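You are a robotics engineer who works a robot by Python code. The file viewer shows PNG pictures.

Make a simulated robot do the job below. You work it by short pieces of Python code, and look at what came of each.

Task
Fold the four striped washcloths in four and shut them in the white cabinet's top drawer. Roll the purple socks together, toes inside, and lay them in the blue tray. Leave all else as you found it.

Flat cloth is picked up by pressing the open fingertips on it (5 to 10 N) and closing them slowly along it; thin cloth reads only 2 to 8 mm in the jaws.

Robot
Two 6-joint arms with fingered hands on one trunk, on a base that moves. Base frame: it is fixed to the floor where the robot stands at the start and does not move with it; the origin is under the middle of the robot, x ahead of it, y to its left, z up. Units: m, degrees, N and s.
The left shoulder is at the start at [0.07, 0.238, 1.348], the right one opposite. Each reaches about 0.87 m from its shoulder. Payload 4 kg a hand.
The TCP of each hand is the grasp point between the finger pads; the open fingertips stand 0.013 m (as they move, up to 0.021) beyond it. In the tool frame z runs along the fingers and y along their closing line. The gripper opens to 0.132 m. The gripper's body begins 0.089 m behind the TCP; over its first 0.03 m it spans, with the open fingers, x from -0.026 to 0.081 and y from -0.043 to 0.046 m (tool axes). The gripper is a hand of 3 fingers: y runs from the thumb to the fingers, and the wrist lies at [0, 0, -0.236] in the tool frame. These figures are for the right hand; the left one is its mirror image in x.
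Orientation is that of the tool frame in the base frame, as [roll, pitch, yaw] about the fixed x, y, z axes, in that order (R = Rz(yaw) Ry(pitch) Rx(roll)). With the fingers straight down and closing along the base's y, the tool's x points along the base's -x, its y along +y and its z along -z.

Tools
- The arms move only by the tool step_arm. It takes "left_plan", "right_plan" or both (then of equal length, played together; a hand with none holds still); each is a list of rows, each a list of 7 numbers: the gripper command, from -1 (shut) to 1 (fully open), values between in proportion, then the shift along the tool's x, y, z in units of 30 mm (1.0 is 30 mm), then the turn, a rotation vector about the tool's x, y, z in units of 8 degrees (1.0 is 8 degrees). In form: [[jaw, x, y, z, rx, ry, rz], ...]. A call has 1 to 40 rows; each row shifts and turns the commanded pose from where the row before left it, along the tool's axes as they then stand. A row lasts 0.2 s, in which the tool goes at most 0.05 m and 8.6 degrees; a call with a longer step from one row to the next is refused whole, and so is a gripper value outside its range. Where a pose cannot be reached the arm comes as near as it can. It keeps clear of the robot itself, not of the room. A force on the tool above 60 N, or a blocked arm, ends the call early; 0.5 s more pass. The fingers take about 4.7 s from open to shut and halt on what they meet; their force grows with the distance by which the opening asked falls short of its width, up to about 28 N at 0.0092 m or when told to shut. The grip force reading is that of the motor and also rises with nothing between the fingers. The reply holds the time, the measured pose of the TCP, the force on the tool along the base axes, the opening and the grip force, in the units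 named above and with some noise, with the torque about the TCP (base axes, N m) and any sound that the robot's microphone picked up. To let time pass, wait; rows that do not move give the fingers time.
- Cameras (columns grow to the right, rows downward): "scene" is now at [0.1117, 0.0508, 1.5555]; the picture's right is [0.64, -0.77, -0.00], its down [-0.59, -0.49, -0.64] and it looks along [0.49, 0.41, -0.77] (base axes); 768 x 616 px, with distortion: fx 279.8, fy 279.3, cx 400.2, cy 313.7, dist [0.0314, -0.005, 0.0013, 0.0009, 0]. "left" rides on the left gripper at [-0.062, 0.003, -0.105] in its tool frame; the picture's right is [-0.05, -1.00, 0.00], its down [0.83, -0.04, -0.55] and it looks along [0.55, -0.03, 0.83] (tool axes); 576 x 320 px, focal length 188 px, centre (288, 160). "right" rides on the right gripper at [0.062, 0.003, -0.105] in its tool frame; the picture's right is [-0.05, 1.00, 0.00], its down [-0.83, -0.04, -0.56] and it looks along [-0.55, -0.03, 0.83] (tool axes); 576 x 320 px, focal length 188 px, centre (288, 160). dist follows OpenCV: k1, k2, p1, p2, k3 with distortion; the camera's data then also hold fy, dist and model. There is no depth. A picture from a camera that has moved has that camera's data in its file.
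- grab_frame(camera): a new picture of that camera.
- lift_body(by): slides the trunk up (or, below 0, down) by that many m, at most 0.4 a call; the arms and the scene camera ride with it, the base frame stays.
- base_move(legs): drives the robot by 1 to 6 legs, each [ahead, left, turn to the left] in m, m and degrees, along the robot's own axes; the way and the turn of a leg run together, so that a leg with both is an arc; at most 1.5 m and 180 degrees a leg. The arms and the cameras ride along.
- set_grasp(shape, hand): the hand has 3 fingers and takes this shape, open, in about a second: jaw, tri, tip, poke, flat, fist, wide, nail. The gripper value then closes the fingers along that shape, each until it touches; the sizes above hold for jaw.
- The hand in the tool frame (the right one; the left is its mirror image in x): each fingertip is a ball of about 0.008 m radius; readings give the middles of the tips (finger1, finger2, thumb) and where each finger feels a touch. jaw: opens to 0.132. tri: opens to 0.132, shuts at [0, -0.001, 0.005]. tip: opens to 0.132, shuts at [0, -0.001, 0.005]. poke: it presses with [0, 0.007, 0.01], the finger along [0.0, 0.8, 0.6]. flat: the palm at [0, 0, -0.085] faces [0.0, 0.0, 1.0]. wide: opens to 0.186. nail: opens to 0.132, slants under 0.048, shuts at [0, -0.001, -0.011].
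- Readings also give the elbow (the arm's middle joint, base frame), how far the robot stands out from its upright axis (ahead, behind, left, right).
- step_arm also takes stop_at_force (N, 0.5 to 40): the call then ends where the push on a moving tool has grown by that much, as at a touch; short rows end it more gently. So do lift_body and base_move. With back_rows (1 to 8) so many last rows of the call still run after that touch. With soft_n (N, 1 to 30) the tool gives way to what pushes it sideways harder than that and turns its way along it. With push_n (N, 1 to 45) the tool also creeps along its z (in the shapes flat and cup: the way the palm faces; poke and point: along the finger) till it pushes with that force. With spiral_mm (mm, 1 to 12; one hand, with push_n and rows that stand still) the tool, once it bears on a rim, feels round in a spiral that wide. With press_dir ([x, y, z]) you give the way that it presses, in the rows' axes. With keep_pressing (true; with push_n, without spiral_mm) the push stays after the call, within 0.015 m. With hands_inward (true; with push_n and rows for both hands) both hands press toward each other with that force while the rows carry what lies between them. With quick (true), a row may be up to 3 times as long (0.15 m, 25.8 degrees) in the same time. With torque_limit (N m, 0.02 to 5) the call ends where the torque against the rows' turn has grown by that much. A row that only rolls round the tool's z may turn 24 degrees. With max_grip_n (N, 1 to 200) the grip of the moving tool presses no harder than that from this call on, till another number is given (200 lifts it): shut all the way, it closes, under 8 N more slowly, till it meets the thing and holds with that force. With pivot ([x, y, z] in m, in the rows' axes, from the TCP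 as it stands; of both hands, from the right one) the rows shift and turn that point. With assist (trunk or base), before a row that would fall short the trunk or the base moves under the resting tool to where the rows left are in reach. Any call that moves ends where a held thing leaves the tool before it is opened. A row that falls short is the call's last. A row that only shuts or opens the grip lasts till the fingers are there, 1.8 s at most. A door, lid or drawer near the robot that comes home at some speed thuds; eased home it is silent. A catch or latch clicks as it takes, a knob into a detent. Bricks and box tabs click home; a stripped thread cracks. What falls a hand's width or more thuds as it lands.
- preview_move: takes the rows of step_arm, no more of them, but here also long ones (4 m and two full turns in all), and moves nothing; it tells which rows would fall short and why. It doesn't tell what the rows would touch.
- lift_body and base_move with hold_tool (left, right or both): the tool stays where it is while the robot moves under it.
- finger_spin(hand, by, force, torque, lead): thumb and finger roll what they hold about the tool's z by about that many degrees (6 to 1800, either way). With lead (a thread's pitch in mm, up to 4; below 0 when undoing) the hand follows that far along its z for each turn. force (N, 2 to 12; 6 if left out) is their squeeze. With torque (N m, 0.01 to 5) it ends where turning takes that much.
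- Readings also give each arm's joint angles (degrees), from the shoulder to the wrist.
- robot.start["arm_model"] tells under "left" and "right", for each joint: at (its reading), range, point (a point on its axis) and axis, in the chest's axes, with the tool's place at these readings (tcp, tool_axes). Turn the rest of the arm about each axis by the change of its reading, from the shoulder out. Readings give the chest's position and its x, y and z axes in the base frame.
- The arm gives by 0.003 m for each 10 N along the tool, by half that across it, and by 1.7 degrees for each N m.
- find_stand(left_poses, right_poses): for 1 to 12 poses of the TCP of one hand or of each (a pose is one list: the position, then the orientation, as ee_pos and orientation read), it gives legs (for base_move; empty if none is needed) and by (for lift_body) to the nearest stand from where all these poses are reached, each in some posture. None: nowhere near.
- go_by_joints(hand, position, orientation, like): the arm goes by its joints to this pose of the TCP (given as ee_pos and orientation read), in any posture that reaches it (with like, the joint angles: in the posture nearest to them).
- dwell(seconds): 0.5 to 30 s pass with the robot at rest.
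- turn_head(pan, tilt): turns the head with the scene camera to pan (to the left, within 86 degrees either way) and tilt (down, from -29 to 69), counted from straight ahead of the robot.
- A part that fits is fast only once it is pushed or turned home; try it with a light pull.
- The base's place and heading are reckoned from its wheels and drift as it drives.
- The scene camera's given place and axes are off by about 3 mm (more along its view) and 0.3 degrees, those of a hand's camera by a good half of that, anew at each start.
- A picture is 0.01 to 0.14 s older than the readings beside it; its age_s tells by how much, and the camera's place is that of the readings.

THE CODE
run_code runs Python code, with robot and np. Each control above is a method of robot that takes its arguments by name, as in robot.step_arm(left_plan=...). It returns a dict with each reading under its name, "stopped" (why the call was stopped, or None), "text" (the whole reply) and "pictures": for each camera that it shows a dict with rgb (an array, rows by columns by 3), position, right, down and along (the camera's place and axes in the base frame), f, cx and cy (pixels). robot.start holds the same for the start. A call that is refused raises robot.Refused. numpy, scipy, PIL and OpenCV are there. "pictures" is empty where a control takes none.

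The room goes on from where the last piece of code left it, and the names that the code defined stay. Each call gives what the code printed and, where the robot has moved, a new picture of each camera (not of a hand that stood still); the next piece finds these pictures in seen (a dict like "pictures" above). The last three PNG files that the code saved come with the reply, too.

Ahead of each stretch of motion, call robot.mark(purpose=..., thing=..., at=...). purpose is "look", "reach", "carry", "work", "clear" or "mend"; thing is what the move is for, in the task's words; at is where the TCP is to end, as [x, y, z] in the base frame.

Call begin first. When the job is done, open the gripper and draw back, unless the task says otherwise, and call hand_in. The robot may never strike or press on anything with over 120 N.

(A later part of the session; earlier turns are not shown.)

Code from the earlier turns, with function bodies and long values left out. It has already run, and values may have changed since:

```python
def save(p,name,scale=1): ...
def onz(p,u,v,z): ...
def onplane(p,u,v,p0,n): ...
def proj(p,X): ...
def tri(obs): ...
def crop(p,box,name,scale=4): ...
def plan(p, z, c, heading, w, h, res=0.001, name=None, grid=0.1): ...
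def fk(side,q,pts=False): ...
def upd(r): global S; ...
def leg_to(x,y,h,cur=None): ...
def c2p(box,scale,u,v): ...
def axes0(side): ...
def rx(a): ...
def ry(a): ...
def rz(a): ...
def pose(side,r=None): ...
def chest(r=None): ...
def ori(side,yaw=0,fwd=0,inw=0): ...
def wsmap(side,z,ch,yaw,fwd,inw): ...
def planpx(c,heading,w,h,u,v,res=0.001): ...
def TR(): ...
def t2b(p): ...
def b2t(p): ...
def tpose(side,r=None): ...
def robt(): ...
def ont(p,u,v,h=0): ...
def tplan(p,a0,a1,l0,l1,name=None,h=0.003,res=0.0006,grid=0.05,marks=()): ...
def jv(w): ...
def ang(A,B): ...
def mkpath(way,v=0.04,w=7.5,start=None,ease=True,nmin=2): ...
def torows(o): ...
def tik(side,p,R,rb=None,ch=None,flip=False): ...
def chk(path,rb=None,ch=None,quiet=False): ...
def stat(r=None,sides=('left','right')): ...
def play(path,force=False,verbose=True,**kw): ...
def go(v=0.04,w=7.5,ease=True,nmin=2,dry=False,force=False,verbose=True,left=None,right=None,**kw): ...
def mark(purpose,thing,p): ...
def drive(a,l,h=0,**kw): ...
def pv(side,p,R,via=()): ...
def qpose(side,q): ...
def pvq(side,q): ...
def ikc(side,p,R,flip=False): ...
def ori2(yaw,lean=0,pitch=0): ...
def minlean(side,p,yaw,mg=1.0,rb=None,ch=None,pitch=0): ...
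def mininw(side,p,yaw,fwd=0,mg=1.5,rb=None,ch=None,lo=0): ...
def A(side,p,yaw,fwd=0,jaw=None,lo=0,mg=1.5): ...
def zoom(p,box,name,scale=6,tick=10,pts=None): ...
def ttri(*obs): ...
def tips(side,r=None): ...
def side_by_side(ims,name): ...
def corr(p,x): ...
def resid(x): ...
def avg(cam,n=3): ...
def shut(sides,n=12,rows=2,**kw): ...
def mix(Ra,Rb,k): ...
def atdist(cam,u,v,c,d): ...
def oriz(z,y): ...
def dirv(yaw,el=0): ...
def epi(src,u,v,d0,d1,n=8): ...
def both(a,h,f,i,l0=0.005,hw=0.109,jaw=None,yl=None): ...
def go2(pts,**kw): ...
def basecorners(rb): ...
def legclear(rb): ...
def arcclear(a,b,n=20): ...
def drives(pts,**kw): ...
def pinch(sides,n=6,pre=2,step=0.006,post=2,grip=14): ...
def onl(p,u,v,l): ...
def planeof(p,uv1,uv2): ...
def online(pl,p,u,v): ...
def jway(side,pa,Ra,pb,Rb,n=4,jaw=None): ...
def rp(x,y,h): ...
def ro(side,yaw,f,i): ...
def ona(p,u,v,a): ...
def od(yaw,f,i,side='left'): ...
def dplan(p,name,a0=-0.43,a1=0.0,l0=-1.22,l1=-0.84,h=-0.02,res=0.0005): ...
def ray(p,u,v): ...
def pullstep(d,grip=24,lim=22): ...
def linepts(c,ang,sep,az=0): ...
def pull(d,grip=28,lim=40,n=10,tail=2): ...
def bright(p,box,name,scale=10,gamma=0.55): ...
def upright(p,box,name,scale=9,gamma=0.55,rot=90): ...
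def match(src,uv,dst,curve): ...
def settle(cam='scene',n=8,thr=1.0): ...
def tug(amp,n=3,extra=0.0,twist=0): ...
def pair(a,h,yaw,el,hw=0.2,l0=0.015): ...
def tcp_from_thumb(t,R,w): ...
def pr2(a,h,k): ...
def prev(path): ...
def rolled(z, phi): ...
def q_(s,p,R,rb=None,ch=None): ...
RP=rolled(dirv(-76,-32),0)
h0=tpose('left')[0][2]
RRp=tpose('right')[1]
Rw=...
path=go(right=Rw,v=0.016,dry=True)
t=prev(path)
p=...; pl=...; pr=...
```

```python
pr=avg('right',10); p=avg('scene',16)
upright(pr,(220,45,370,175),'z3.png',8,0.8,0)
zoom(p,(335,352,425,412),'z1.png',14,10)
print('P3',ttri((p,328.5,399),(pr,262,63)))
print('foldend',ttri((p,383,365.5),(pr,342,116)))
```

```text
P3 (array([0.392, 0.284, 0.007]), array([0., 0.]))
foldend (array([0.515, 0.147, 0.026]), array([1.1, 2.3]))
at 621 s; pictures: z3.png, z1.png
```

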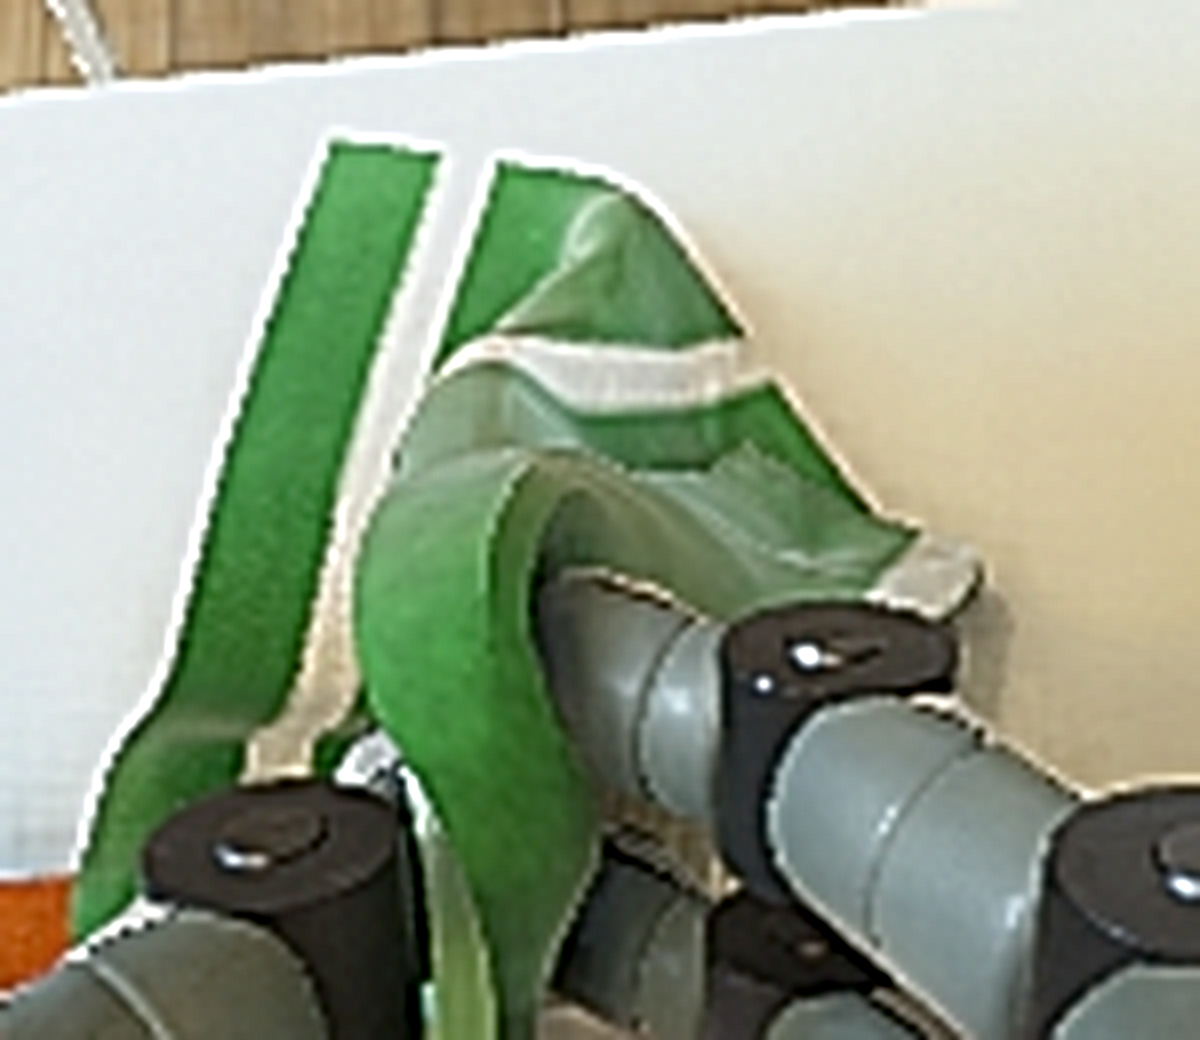

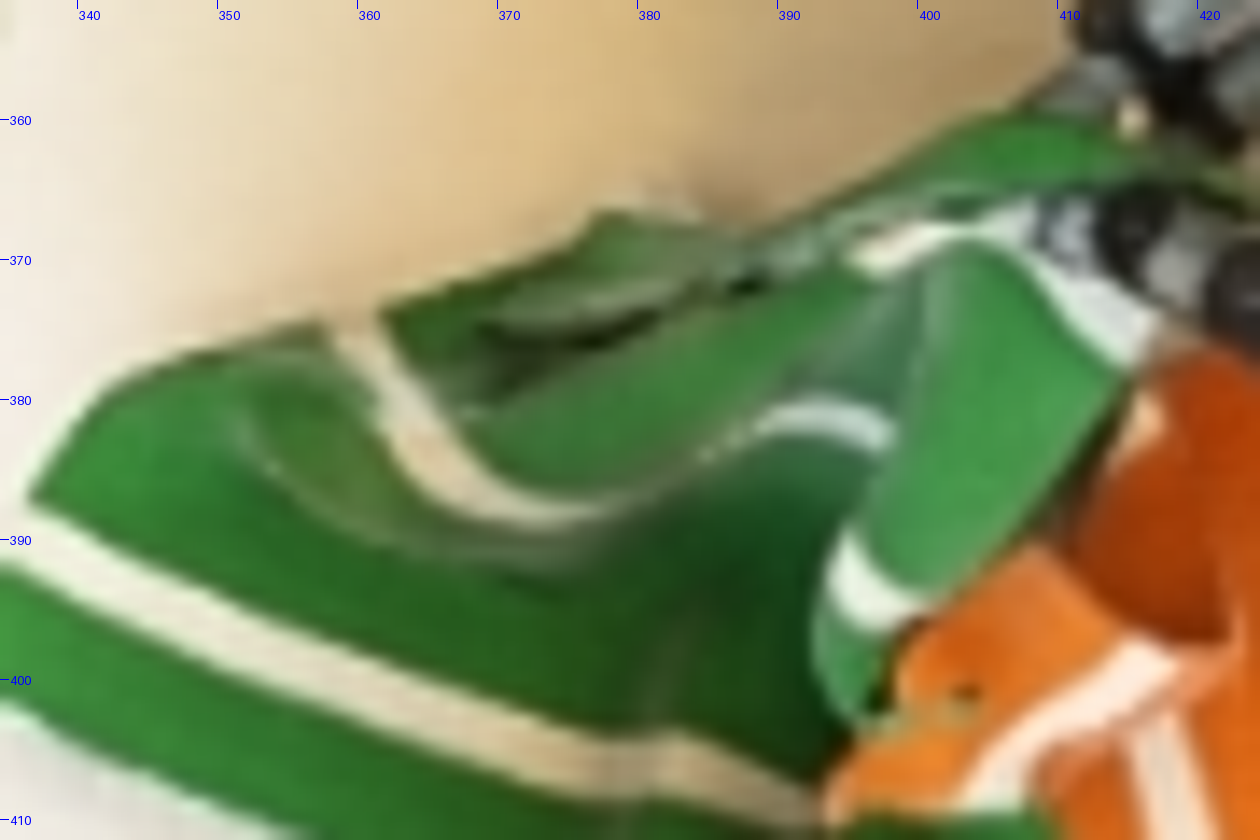

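```python
print(ttri((p,369,375),(pr,313,100)))
RV=rolled(dirv(-50,-28),0)
RRn=rolled(dirv(92,-34),2)
Lw=[((0.272,0.08,0.03),RP,0.012),((0.29,0.14,0.085),mix(RP,RV,0.3),0.02),((0.37,0.245,0.11),mix(RP,RV,0.8),0.028),((0.425,0.262,0.095),RV,0.032)]
Rw=[((0.44,0.048,0.173),tpose('right')[1],None),((0.436,0.06,0.19),mix(tpose('right')[1],RRn,0.5),None),((0.432,0.072,0.205),RRn,None),((0.432,0.074,0.207),RRn,None)]
path=go(left=Lw,right=Rw,v=0.03,dry=True); t=prev(path); print(t)
if 'every row is in reach' in t:
    mark('reach','green striped washcloth',Lw[-1][0])
    r=play(path); settle(n=5)
    p=avg('scene',10); pl=avg('left',5); pr=avg('right',5)
    zoom(p,(310,335,450,445),'z1.png',9,10); save(pl,'l.png',2); save(pr,'r.png',2)
```

```text
(array([0.476, 0.182, 0.024]), array([0.5, 0.9]))
left rows 12 min margin 6.1 at row 1 [-14.  -3.   0.  92.  56. -78.  -7.] end q [  1.  18.   0.  84.  79. -61.  10.] max joint step 5 min elbow h 0.25
right rows 12 min margin 3.2 at row 12 [ 14.  -6.   0.  94.  50. -96.  20.] end q [ 14.  -6.   0.  94.  50. -96.  20.] max joint step 1 min elbow h 0.26
every row is in reach
left fingertips at the last pose, as now bent (base frame): [[-0.862, 1.084, 0.876], [-0.869, 1.075, 0.855], [-0.846, 1.059, 0.866]]
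right fingertips at the last pose, as now bent (base frame): [[-0.684, 1.096, 0.991], [-0.672, 1.096, 0.971], [-0.675, 1.084, 0.982]]
left rows 12 min margin 6.1 at row 1 [-14.  -3.   0.  92.  56. -78.  -7.] end q [  1.  18.   0.  84.  79. -61.  10.] max joint step 5 min elbow h 0.25
right rows 12 min margin 3.2 at row 12 [ 14.  -6.   0.  94.  50. -96.  20.] end q [ 14.  -6.   0.  94.  50. -96.  20.] max joint step 1 min elbow h 0.26
left err mm [-0.2 -0.1 -5.6] deg 0.8
right err mm [ 0.6 -0.5 -0.6] deg 0.3
left p [0.425 0.262 0.089] F [1.8 2.5 0.6] w 0.0302 grip 0.0 tip h [0.09  0.068 0.08 ]
right p [0.433 0.074 0.206] F [ 0.3 -0.3 -1.1] w 0.0 grip 13.1 tip h [0.204 0.185 0.196]
t 624.2 chest 1.345 stopped None ["left joints allow a turn about the tool's z of: [180.0, -160.0]", "right joints allow a turn about the tool's z of: [150.0, -190.0]"]
diff 0;
at 624 s; pictures: scene, right, left, z1.png, l.png, r.png
```

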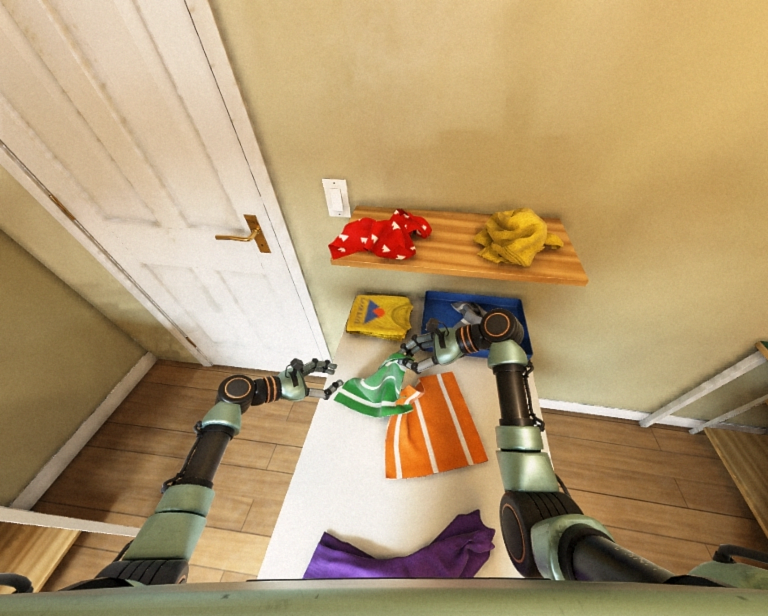

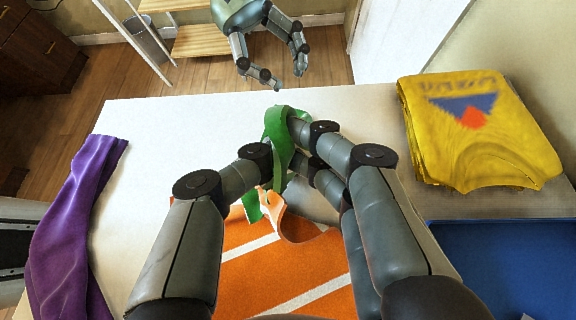

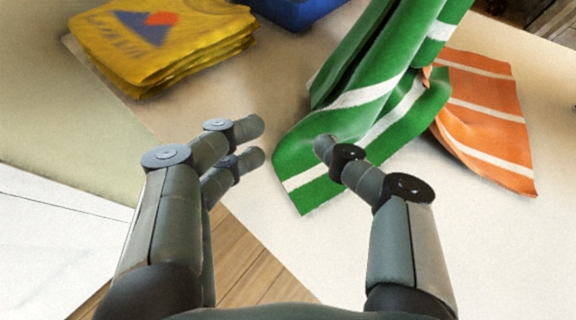

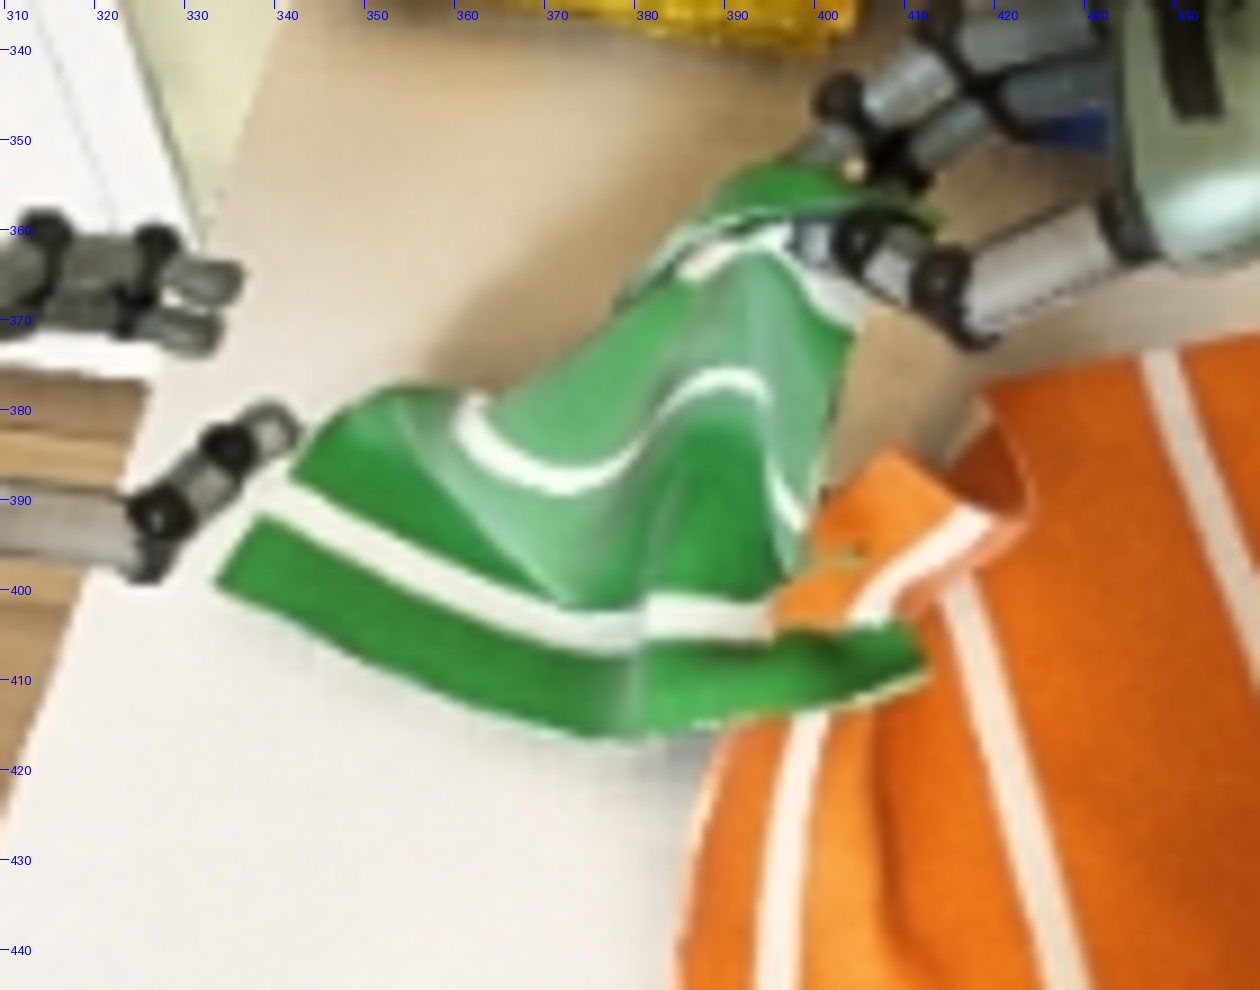

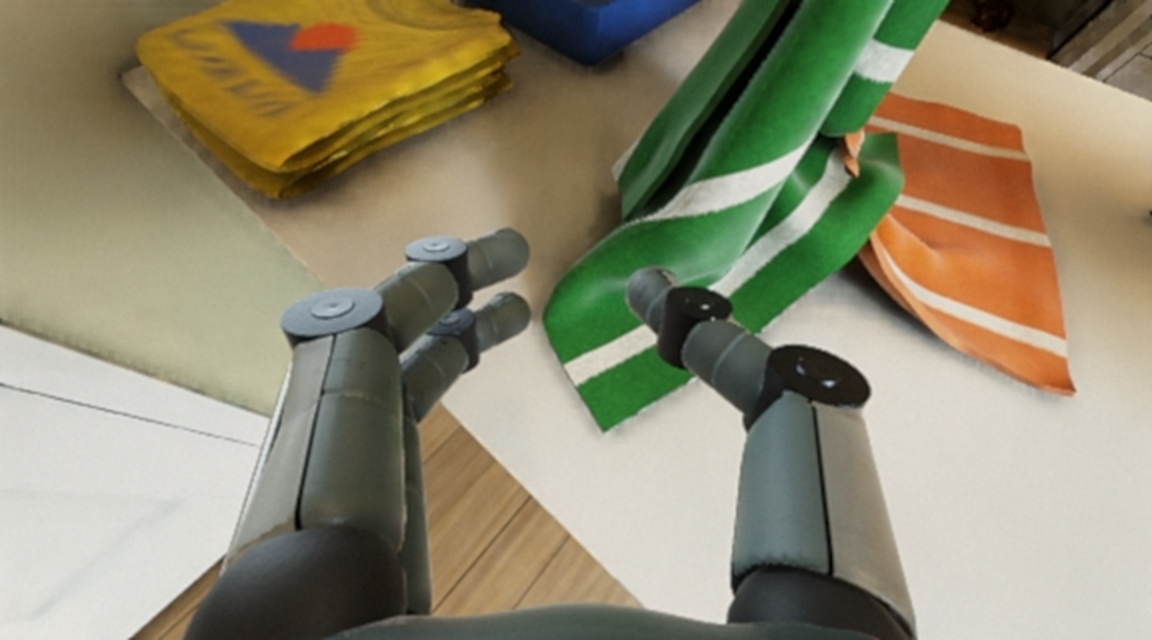

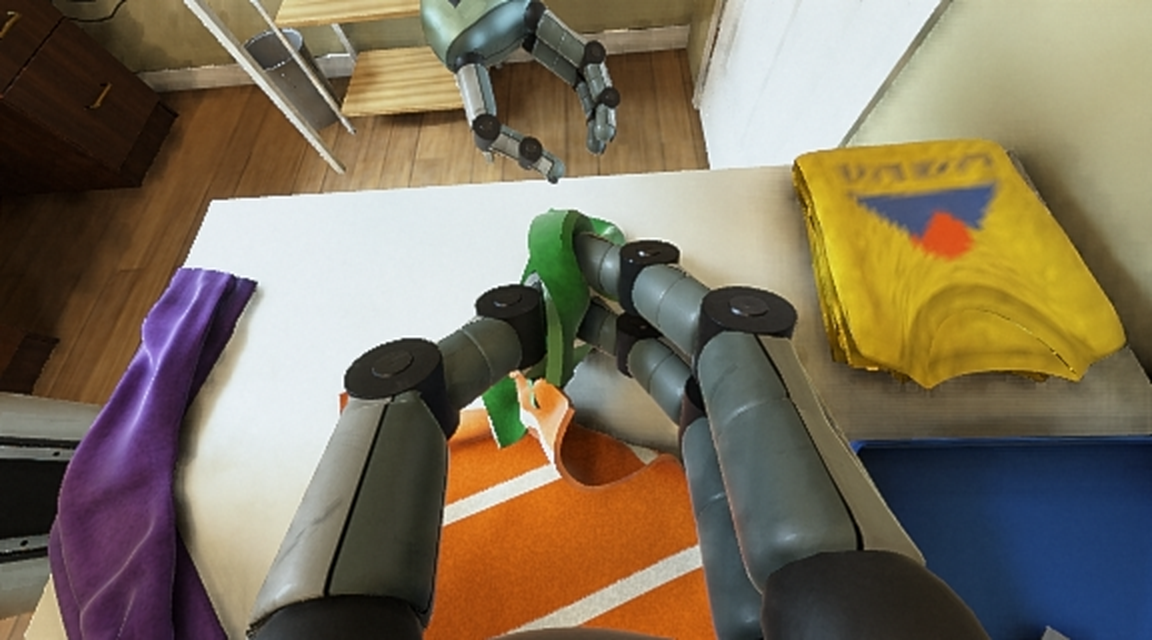

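```python
pl=avg('left',12)
upright(pl,(265,0,445,150),'z2.png',7,0.6,0)
P1g=tpose('right')[0]
for uv in [(312,110),(307,87),(330,92),(352,65),(375,30),(390,5)]:
    print(uv,[np.round(ont(pl,*uv,h),3) for h in (0.01,0.025,0.04)])
for h in (0.01,0.025,0.04):
    X=ont(pl,312,110,h); print(h,np.round(X,3),round(float(np.linalg.norm(X-P1g)),3),proj(p,t2b(X)))
```

```text
(312, 110) [array([0.469, 0.157, 0.01 ]), array([0.463, 0.17 , 0.025]), array([0.456, 0.183, 0.04 ])]
(307, 87) [array([0.5  , 0.129, 0.01 ]), array([0.491, 0.144, 0.025]), array([0.482, 0.159, 0.04 ])]
(330, 92) [array([0.471, 0.114, 0.01 ]), array([0.465, 0.13 , 0.025]), array([0.458, 0.146, 0.04 ])]
(352, 65) [array([0.48 , 0.041, 0.01 ]), array([0.473, 0.063, 0.025]), array([0.465, 0.086, 0.04 ])]
(375, 30) [array([ 0.503, -0.075,  0.01 ]), array([ 0.494, -0.043,  0.025]), array([ 0.484, -0.012,  0.04 ])]
(390, 5) [array([ 0.527, -0.184,  0.01 ]), array([ 0.516, -0.144,  0.025]), array([ 0.504, -0.103,  0.04 ])]
0.01 [0.469 0.157 0.01 ] 0.217 [[376.806 379.958]]
0.025 [0.463 0.17  0.025] 0.208 [[371.867 378.962]]
0.04 [0.456 0.183 0.04 ] 0.2 [[366.754 377.934]]
at 624 s; pictures: z2.png
```

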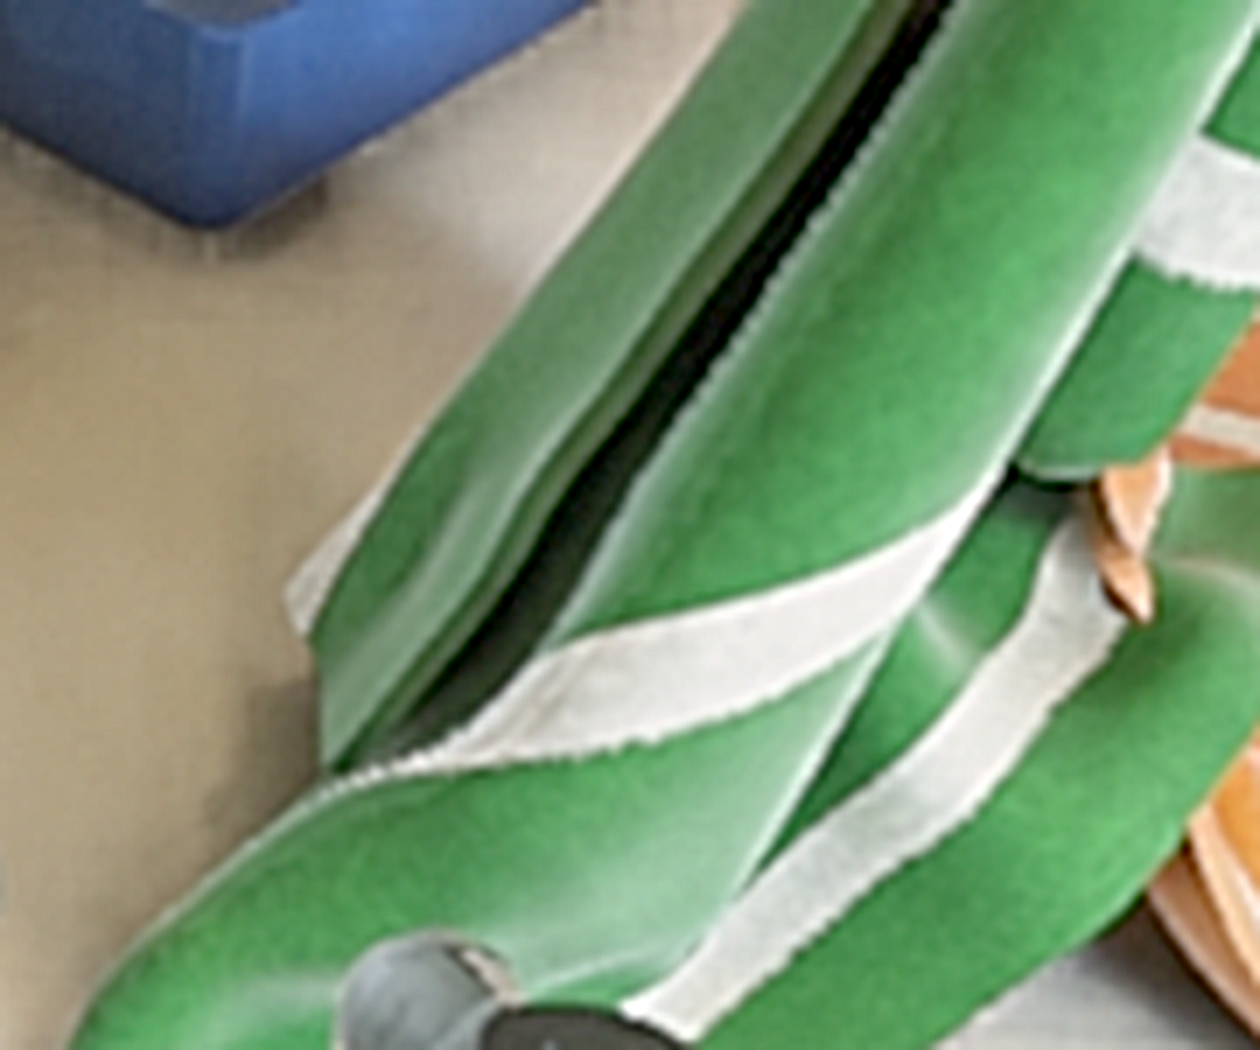

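```python
p=avg('scene',12)
cur=[(363,378.5),(361.5,382),(363,385.5),(367,388),(372,388.5),(377,387),(381,383),(385,379),(389,377)]
for uv in [(325,109),(333,104),(345,99),(360,95),(380,89),(398,81)]:
    X,e,q=match(pl,uv,p,cur); print(uv,np.round(X,3),np.round(e,1),np.round(q,1))
cur=[(372,376),(378,368.5),(382,363),(386,359.5),(392,358)]
for uv in [(330,88),(343,68),(360,45),(378,20),(391,2)]:
    X,e,q=match(pl,uv,p,cur); print('edge',uv,np.round(X,3),np.round(e,1),np.round(q,1))
cur=[(333,399),(338,392),(346,382),(352,377.5),(358,377.5),(363,378.5)]
for uv in [(302,216),(273,160),(280,138),(300,120),(315,111)]:
    X,e,q=match(pl,uv,p,cur); print('left edge',uv,np.round(X,3),np.round(e,1),np.round(q,1))
```

```text
(325, 109) [0.439 0.19  0.059] [0. 0.] [362.6 379.6]
(333, 104) [0.434 0.188 0.068] [0. 0.] [362.5 379.7]
(345, 99) [0.439 0.143 0.04 ] [0. 0.] [379. 385.]
(360, 95) [0.425 0.144 0.055] [0. 0.] [377.4 386.6]
(380, 89) [0.406 0.179 0.097] [0.1 0. ] [362.4 384.1]
(398, 81) [0.399 0.175 0.106] [0. 0.] [362.8 385.2]
edge (330, 88) [0.452 0.165 0.062] [0.7 0.2] [372. 376.]
edge (343, 68) [0.448 0.158 0.082] [0. 0.] [373.5 374.1]
edge (360, 45) [0.443 0.152 0.103] [0.1 0. ] [375.  372.2]
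edge (378, 20) [0.439 0.146 0.121] [0.1 0. ] [376.5 370.4]
edge (391, 2) [0.436 0.142 0.132] [0.2 0. ] [377.4 369.2]
left edge (302, 216) [0.394 0.27  0.01 ] [0.3 0.1] [333.2 398.6]
left edge (273, 160) [0.457 0.244 0.008] [0.2 0.1] [348.1 380.4]
left edge (280, 138) [0.472 0.216 0.007] [0. 0.] [358.  377.5]
left edge (300, 120) [0.457 0.201 0.037] [1.3 0.5] [360.8 378. ]
left edge (315, 111) [0.446 0.194 0.054] [0.5 0.2] [361.8 378.2]
at 624 s; pictures: none, as the robot has not moved
```

```python
RG=rolled(dirv(-50,-27),0)
T=np.array([0.474,0.15,0.046])+0.006*RG[:,1]
print(q_('left',T,RG))
off=np.array([0,0,0.006])
r=go(left=[(T-0.05*RG[:,2]+off,RG,0.024)],v=0.02)
p=avg('scene',8); pl=avg('left',8)
zoom(p,(320,335,430,425),'z1.png',10,10); upright(pl,(200,20,420,220),'z2.png',5,0.6,0)
```

```text
[  9   1   0  67  67 -56   2] m10
left rows 6 min margin 15.3 at row 6 [  3.   6.   0.  79.  69. -59.   8.] end q [  3.   6.   0.  79.  69. -59.   8.] max joint step 3 min elbow h 0.25
left err mm [0.8 0.2 0.2] deg 0.4
left p [0.451 0.188 0.075] F [1.9 2.5 1. ] w 0.026 grip 0.1 tip h [0.075 0.053 0.066]
t 625.8 chest 1.345 stopped None ["left joints allow a turn about the tool's z of: [180.0, -160.0]"]
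at 626 s; pictures: scene, left, z1.png, z2.png
```

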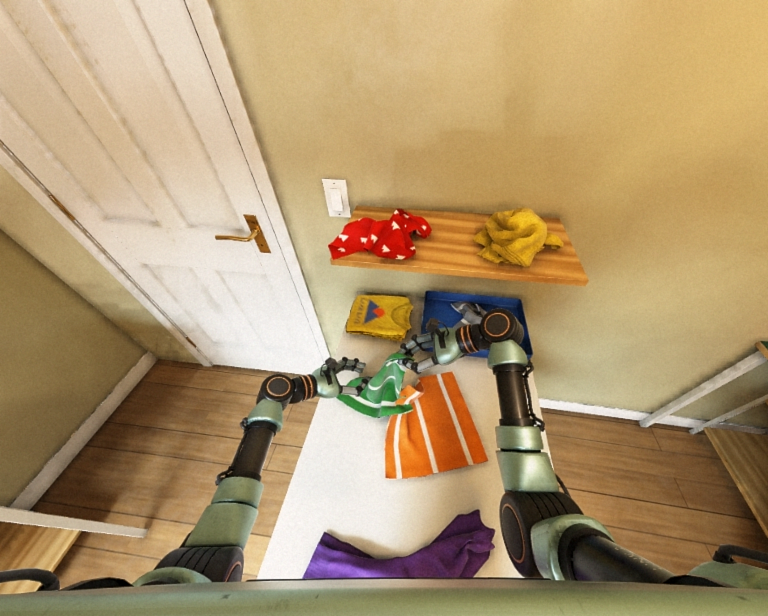

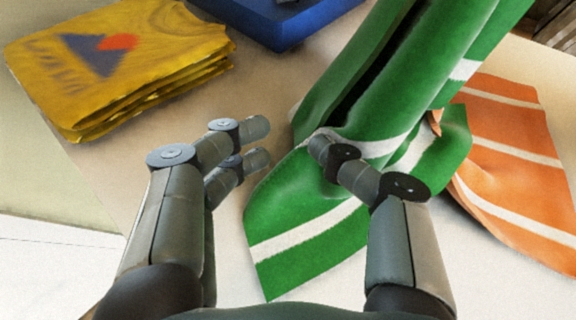

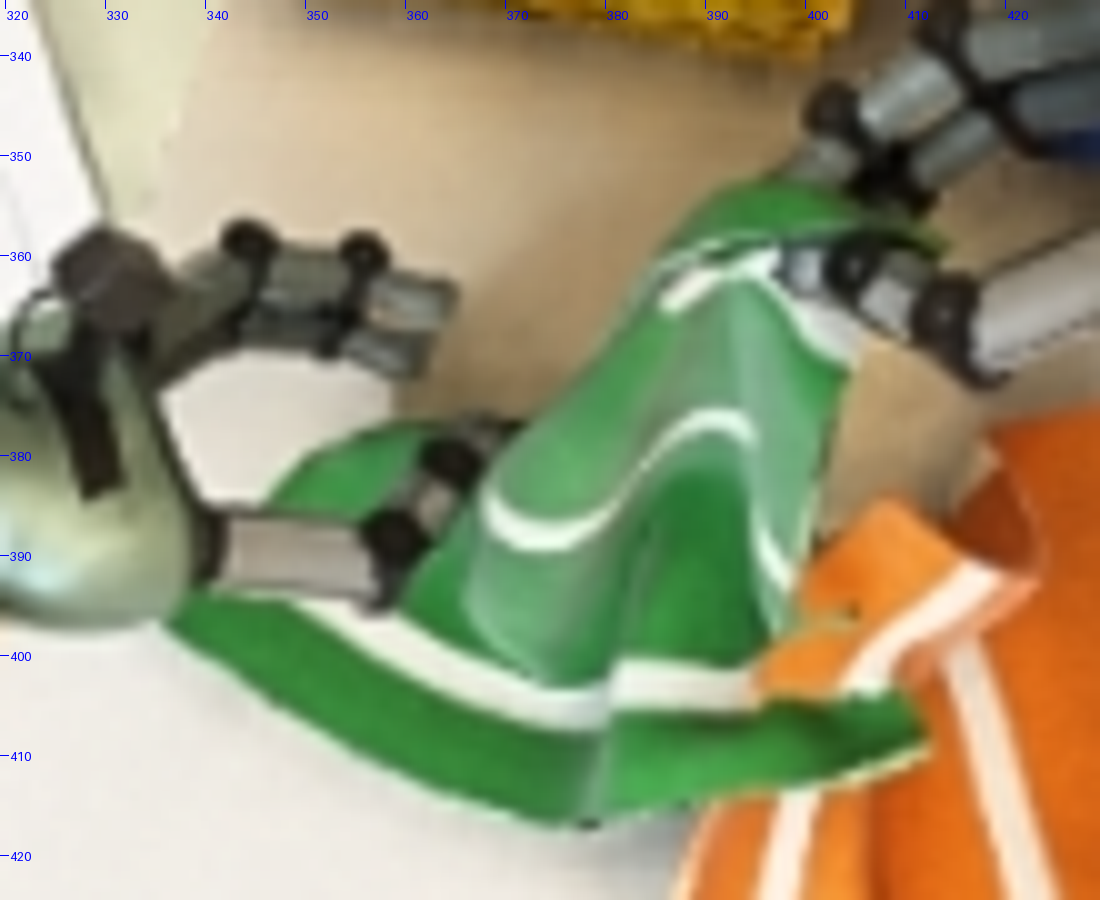

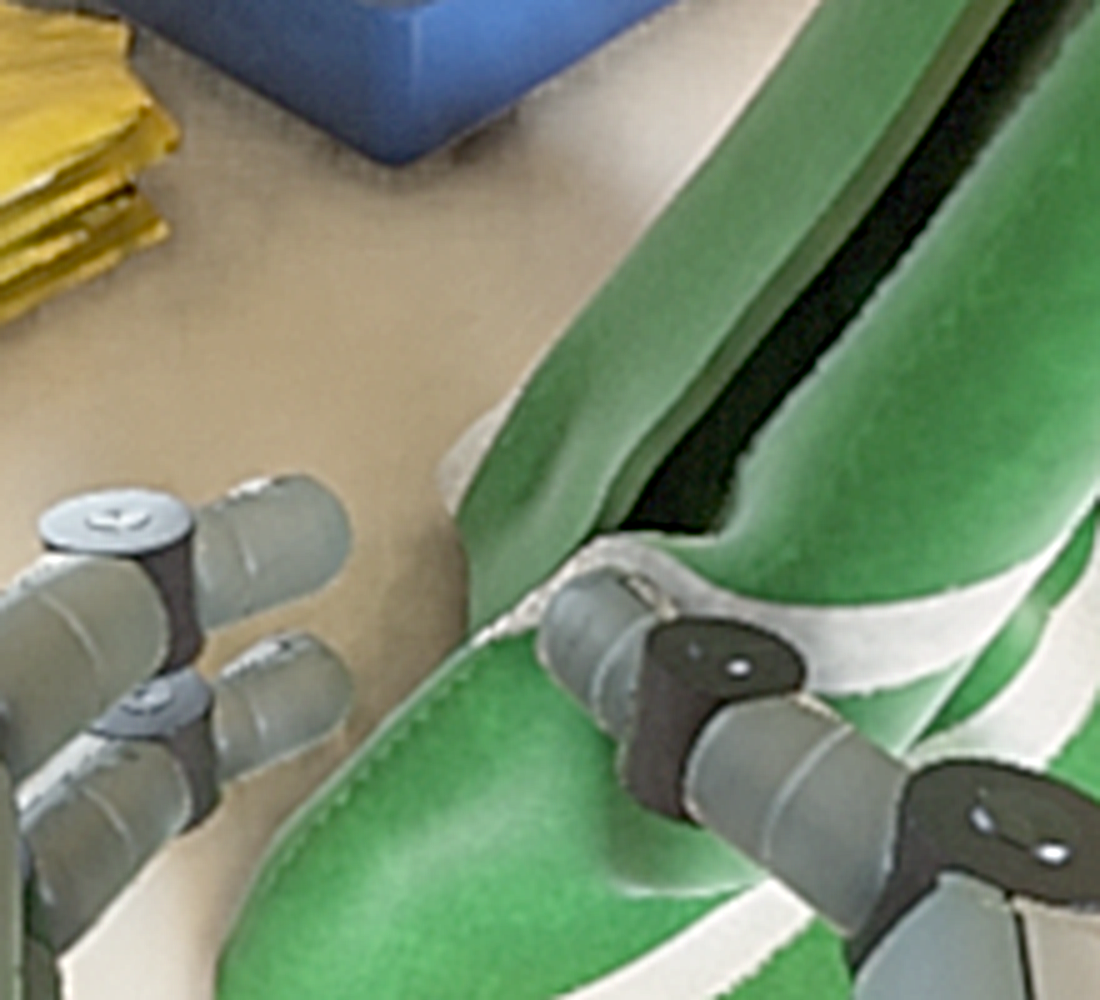

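```python
pc,Rc=tpose('left')
pp=np.array([0.425,0.262,0.0894]); Rp=RV
def movedcam(c,p0,R0,p1,R1):
    M=TR()@R1@R0.T@TR().T
    d=dict(c); d['position']=t2b(p1)+M@(np.array(c['position'])-t2b(p0))
    for k in ('right','down','along'): d[k]=M@np.array(c[k])
    return d
plp=movedcam(pl,pc,Rc,pp,Rp)
print(ont(plp,312,110,0.025),ont(plp,390,5,0.025))
print('fold end',ttri((plp,306,85),(pl,288,114)))
cur=[(312,110),(342,75.7),(373.6,35.7),(400,0)]
for uv in [(323,126),(335,110),(350,92),(375,58),(402,20)]:
    X,e,q=match(pl,uv,plp,cur); print('edge',uv,np.round(X,3),np.round(e,1),np.round(q,1))
cur=[(345,93),(354,72),(375,40),(403,0)]
for uv in [(348,112),(375,75),(410,30)]:
    X,e,q=match(pl,uv,plp,cur); print('ridge',uv,np.round(X,3),np.round(e,1),np.round(q,1))
print(tips('left'))
```

```text
[0.464 0.17  0.025] [ 0.52  -0.144  0.025]
fold end (array([ 0.523,  0.102, -0.014]), array([0.2, 0.3]))
edge (323, 126) [0.44  0.171 0.091] [0. 0.] [346.7  69.7]
edge (335, 110) [0.441 0.157 0.093] [0. 0.] [354.6  59.7]
edge (350, 92) [0.44  0.148 0.102] [0.1 0. ] [365.7  45.7]
edge (375, 58) [0.443 0.119 0.108] [0.1 0.1] [382.8  23.2]
edge (402, 20) [0.452 0.06  0.107] [1.8 1.3] [400.   0.]
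ridge (348, 112) [0.43  0.171 0.111] [0.1 0. ] [366.6  52.8]
ridge (375, 75) [0.429 0.159 0.125] [0.2 0.1] [384.8  26. ]
ridge (410, 30) [0.43  0.138 0.134] [4.1 2.6] [403.   0.]
[[0.473 0.193 0.083]
 [0.466 0.201 0.061]
 [0.437 0.172 0.074]]
at 626 s; pictures: none, as the robot has not moved
```

```python
pc,Rc=tpose('left')
RRn=rolled(dirv(80,-25),4)
RG=rolled(dirv(-62,-30),0)
Lw=[((0.445,0.21,0.09),Rc,0.028),((0.465,0.238,0.09),RG,0.034)]
Rw=[((0.45,0.08,0.205),mix(tpose('right')[1],RRn,0.4),None),((0.495,0.09,0.198),RRn,None)]
path=go(left=Lw,right=Rw,v=0.016,dry=True); t=prev(path); print(t)
if 'every row is in reach' in t:
    mark('reach','green striped washcloth',Lw[-1][0])
    r=play(path); settle(n=5)
    p=avg('scene',10); pl=avg('left',8); pr=avg('right',5)
    zoom(p,(320,325,450,435),'z1.png',9,10); save(pl,'l.png',2); save(pr,'r.png',2)
```

```text
left rows 7 min margin 16.0 at row 1 [  3.   7.   0.  81.  69. -59.   9.] end q [ 16.  13.   0.  67.  73. -73.   2.] max joint step 5 min elbow h 0.25
right rows 7 min margin 3.3 at row 1 [ 14.  -6.   0.  94.  50. -95.  21.] end q [ 17.  -5.   0.  84.  57. -78.  21.] max joint step 3 min elbow h 0.27
every row is in reach
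left fingertips at the last pose, as now bent (base frame): [[-0.841, 1.131, 0.876], [-0.851, 1.124, 0.855], [-0.824, 1.093, 0.866]]
right fingertips at the last pose, as now bent (base frame): [[-0.704, 1.159, 0.984], [-0.696, 1.156, 0.962], [-0.7, 1.145, 0.974]]
left rows 7 min margin 16.0 at row 1 [  3.   7.   0.  81.  69. -59.   9.] end q [ 16.  13.   0.  67.  73. -73.   2.] max joint step 5 min elbow h 0.25
right rows 7 min margin 3.3 at row 1 [ 14.  -6.   0.  94.  50. -95.  21.] end q [ 17.  -5.   0.  84.  57. -78.  21.] max joint step 3 min elbow h 0.27
left err mm [-0.5  0.5 -0. ] deg 0.4
right err mm [0.2 0.7 0.2] deg 0.2
left p [0.464 0.238 0.09 ] F [2.  2.7 0.4] w 0.0344 grip 0.0 tip h [0.09  0.069 0.08 ]
right p [0.495 0.091 0.198] F [ 0.2 -0.4 -1.4] w 0.0 grip 13.4 tip h [0.198 0.176 0.189]
t 627.7 chest 1.345 stopped None ["left joints allow a turn about the tool's z of: [170.0, -170.0]", "right joints allow a turn about the tool's z of: [150.0, -190.0]"]
diff 0;
at 628 s; pictures: scene, right, left, z1.png, l.png, r.png
```

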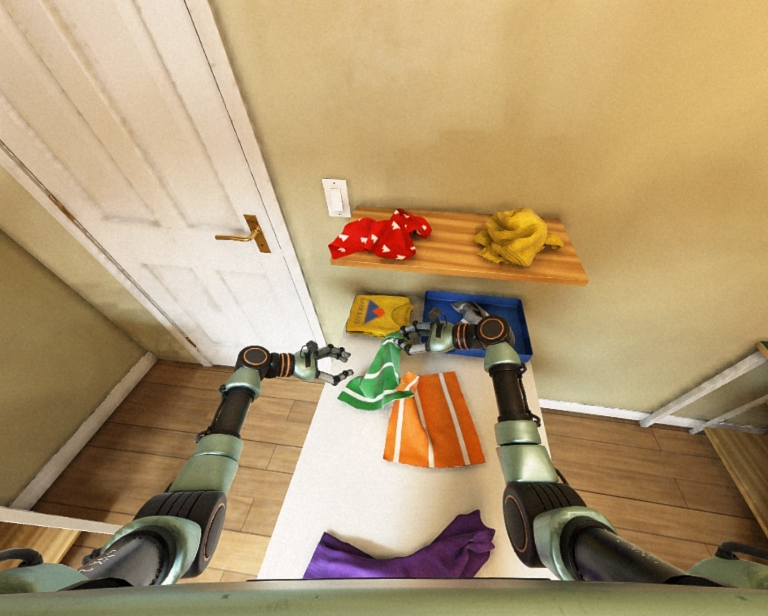

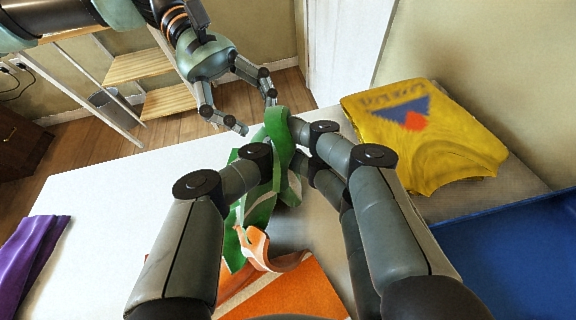

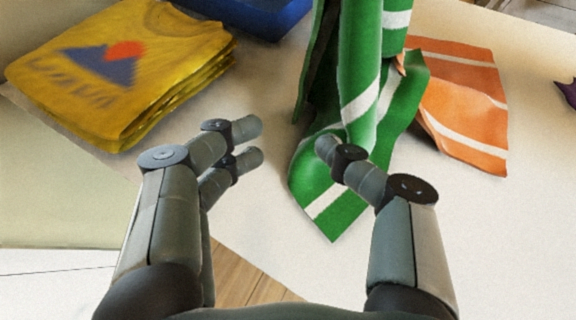

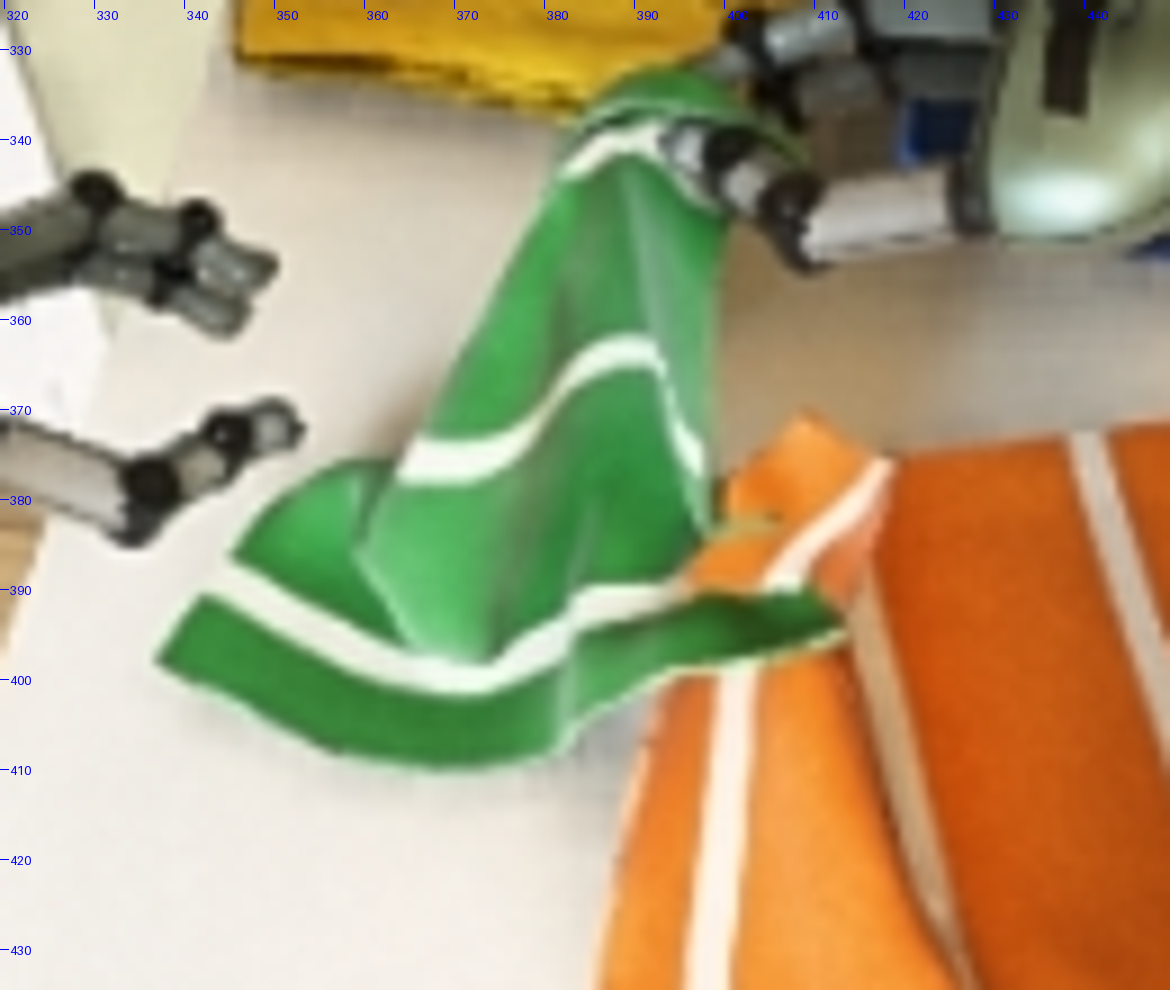

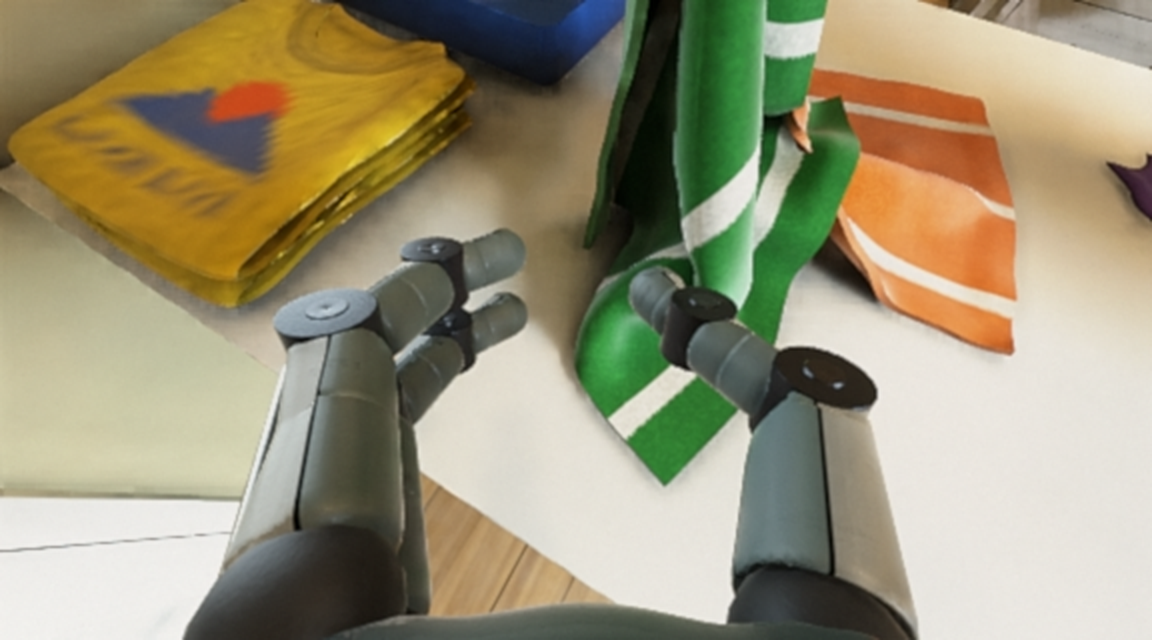

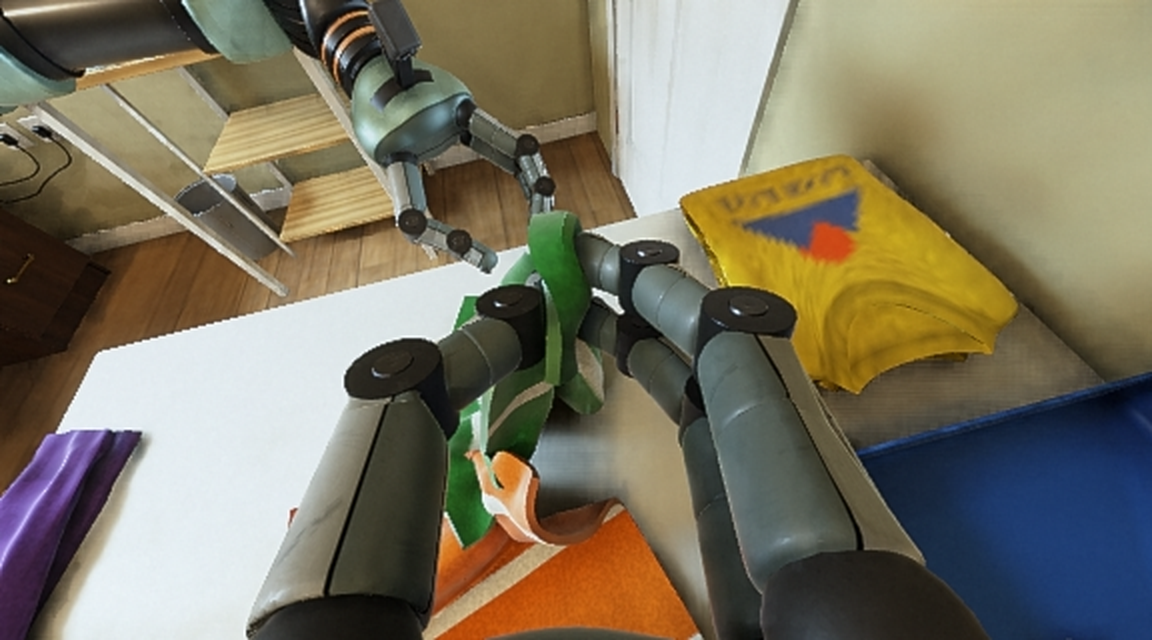

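```python
P1g=tpose('right')[0]
upright(pl,(270,0,370,170),'z2.png',7,0.5,0)
for h in (0.003,0.01,0.02,0.03,0.04,0.05):
    X=ont(pl,293,124,h); print(h,np.round(X,3),round(float(np.linalg.norm(X-P1g)),3),proj(p,t2b(X)),proj(pr,t2b(X)))
print('fold end',ont(pr,297,207,0.01),ont(pr,297,207,0.02),proj(pl,t2b(ont(pr,297,207,0.015))))
```

```text
0.003 [0.499 0.158 0.003] 0.207 [[378.406 372.614]] [[294.455 182.301]]
0.01 [0.497 0.163 0.01 ] 0.202 [[376.583 371.885]] [[292.189 178.344]]
0.02 [0.494 0.17  0.02 ] 0.195 [[373.932 370.826]] [[288.866 172.544]]
0.03 [0.49  0.177 0.03 ] 0.189 [[371.226 369.745]] [[285.439 166.561]]
0.04 [0.487 0.184 0.04 ] 0.184 [[368.462 368.641]] [[281.904 160.389]]
0.05 [0.484 0.191 0.05 ] 0.179 [[365.64  367.515]] [[278.254 154.017]]
fold end [0.492 0.113 0.01 ] [0.492 0.11  0.02 ] [[315.471  95.83 ]]
at 628 s; pictures: z2.png
```

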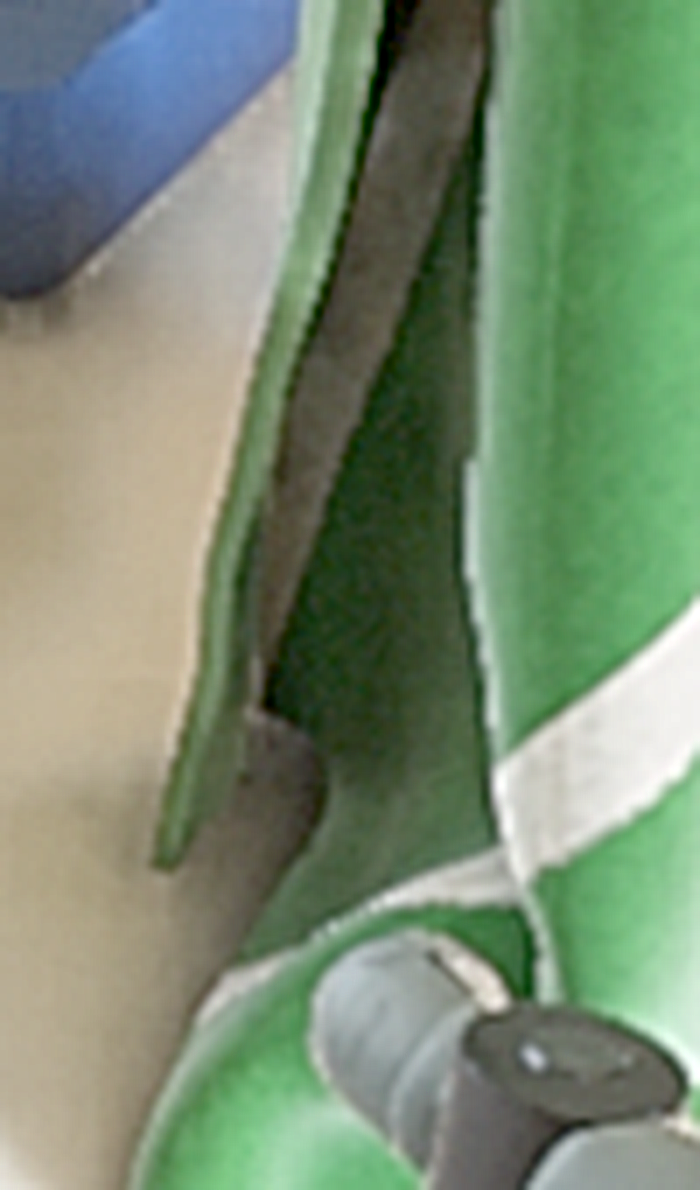

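```python
mark('reach','green striped washcloth',(0.50,0.139,0.037))
upd(robot.lift_body(by=-0.04,hold_tool='both')); stat()
RG=rolled(dirv(-72,-25),0)
T=np.array([0.501,0.139,0.037])
print(q_('left',T,RG))
r=go(left=[(T-0.05*RG[:,2]+0.004*RG[:,1],RG,0.028)],v=0.02)
p=avg('scene',8); pl2=avg('left',8)
zoom(p,(320,325,450,435),'z1.png',9,10); upright(pl2,(200,20,420,220),'z2.png',5,0.6,0)
```

```text
left p [0.465 0.238 0.091] F [2.2 3.1 0.6] w 0.0344 grip 0.0 tip h [0.091 0.07  0.081]
right p [0.496 0.09  0.198] F [ 0.4 -0.5 -1.5] w 0.0 grip 13.1 tip h [0.198 0.176 0.189]
t 629.1 chest 1.305 stopped None []
[ 30   2   0  41  70 -75 -14] m15
left rows 6 min margin 19.1 at row 6 [ 27.   7.   0.  49.  73. -79. -10.] end q [ 27.   7.   0.  49.  73. -79. -10.] max joint step 6 min elbow h 0.23
left err mm [-0.  -0.3 -0.2] deg 0.4
left p [0.491 0.183 0.058] F [2.6 3.4 0.3] w 0.0302 grip 0.1 tip h [0.058 0.037 0.048]
t 630.9 chest 1.305 stopped None ["left joints allow a turn about the tool's z of: [160.0, -180.0]"]
at 631 s; pictures: scene, left, z1.png, z2.png
```

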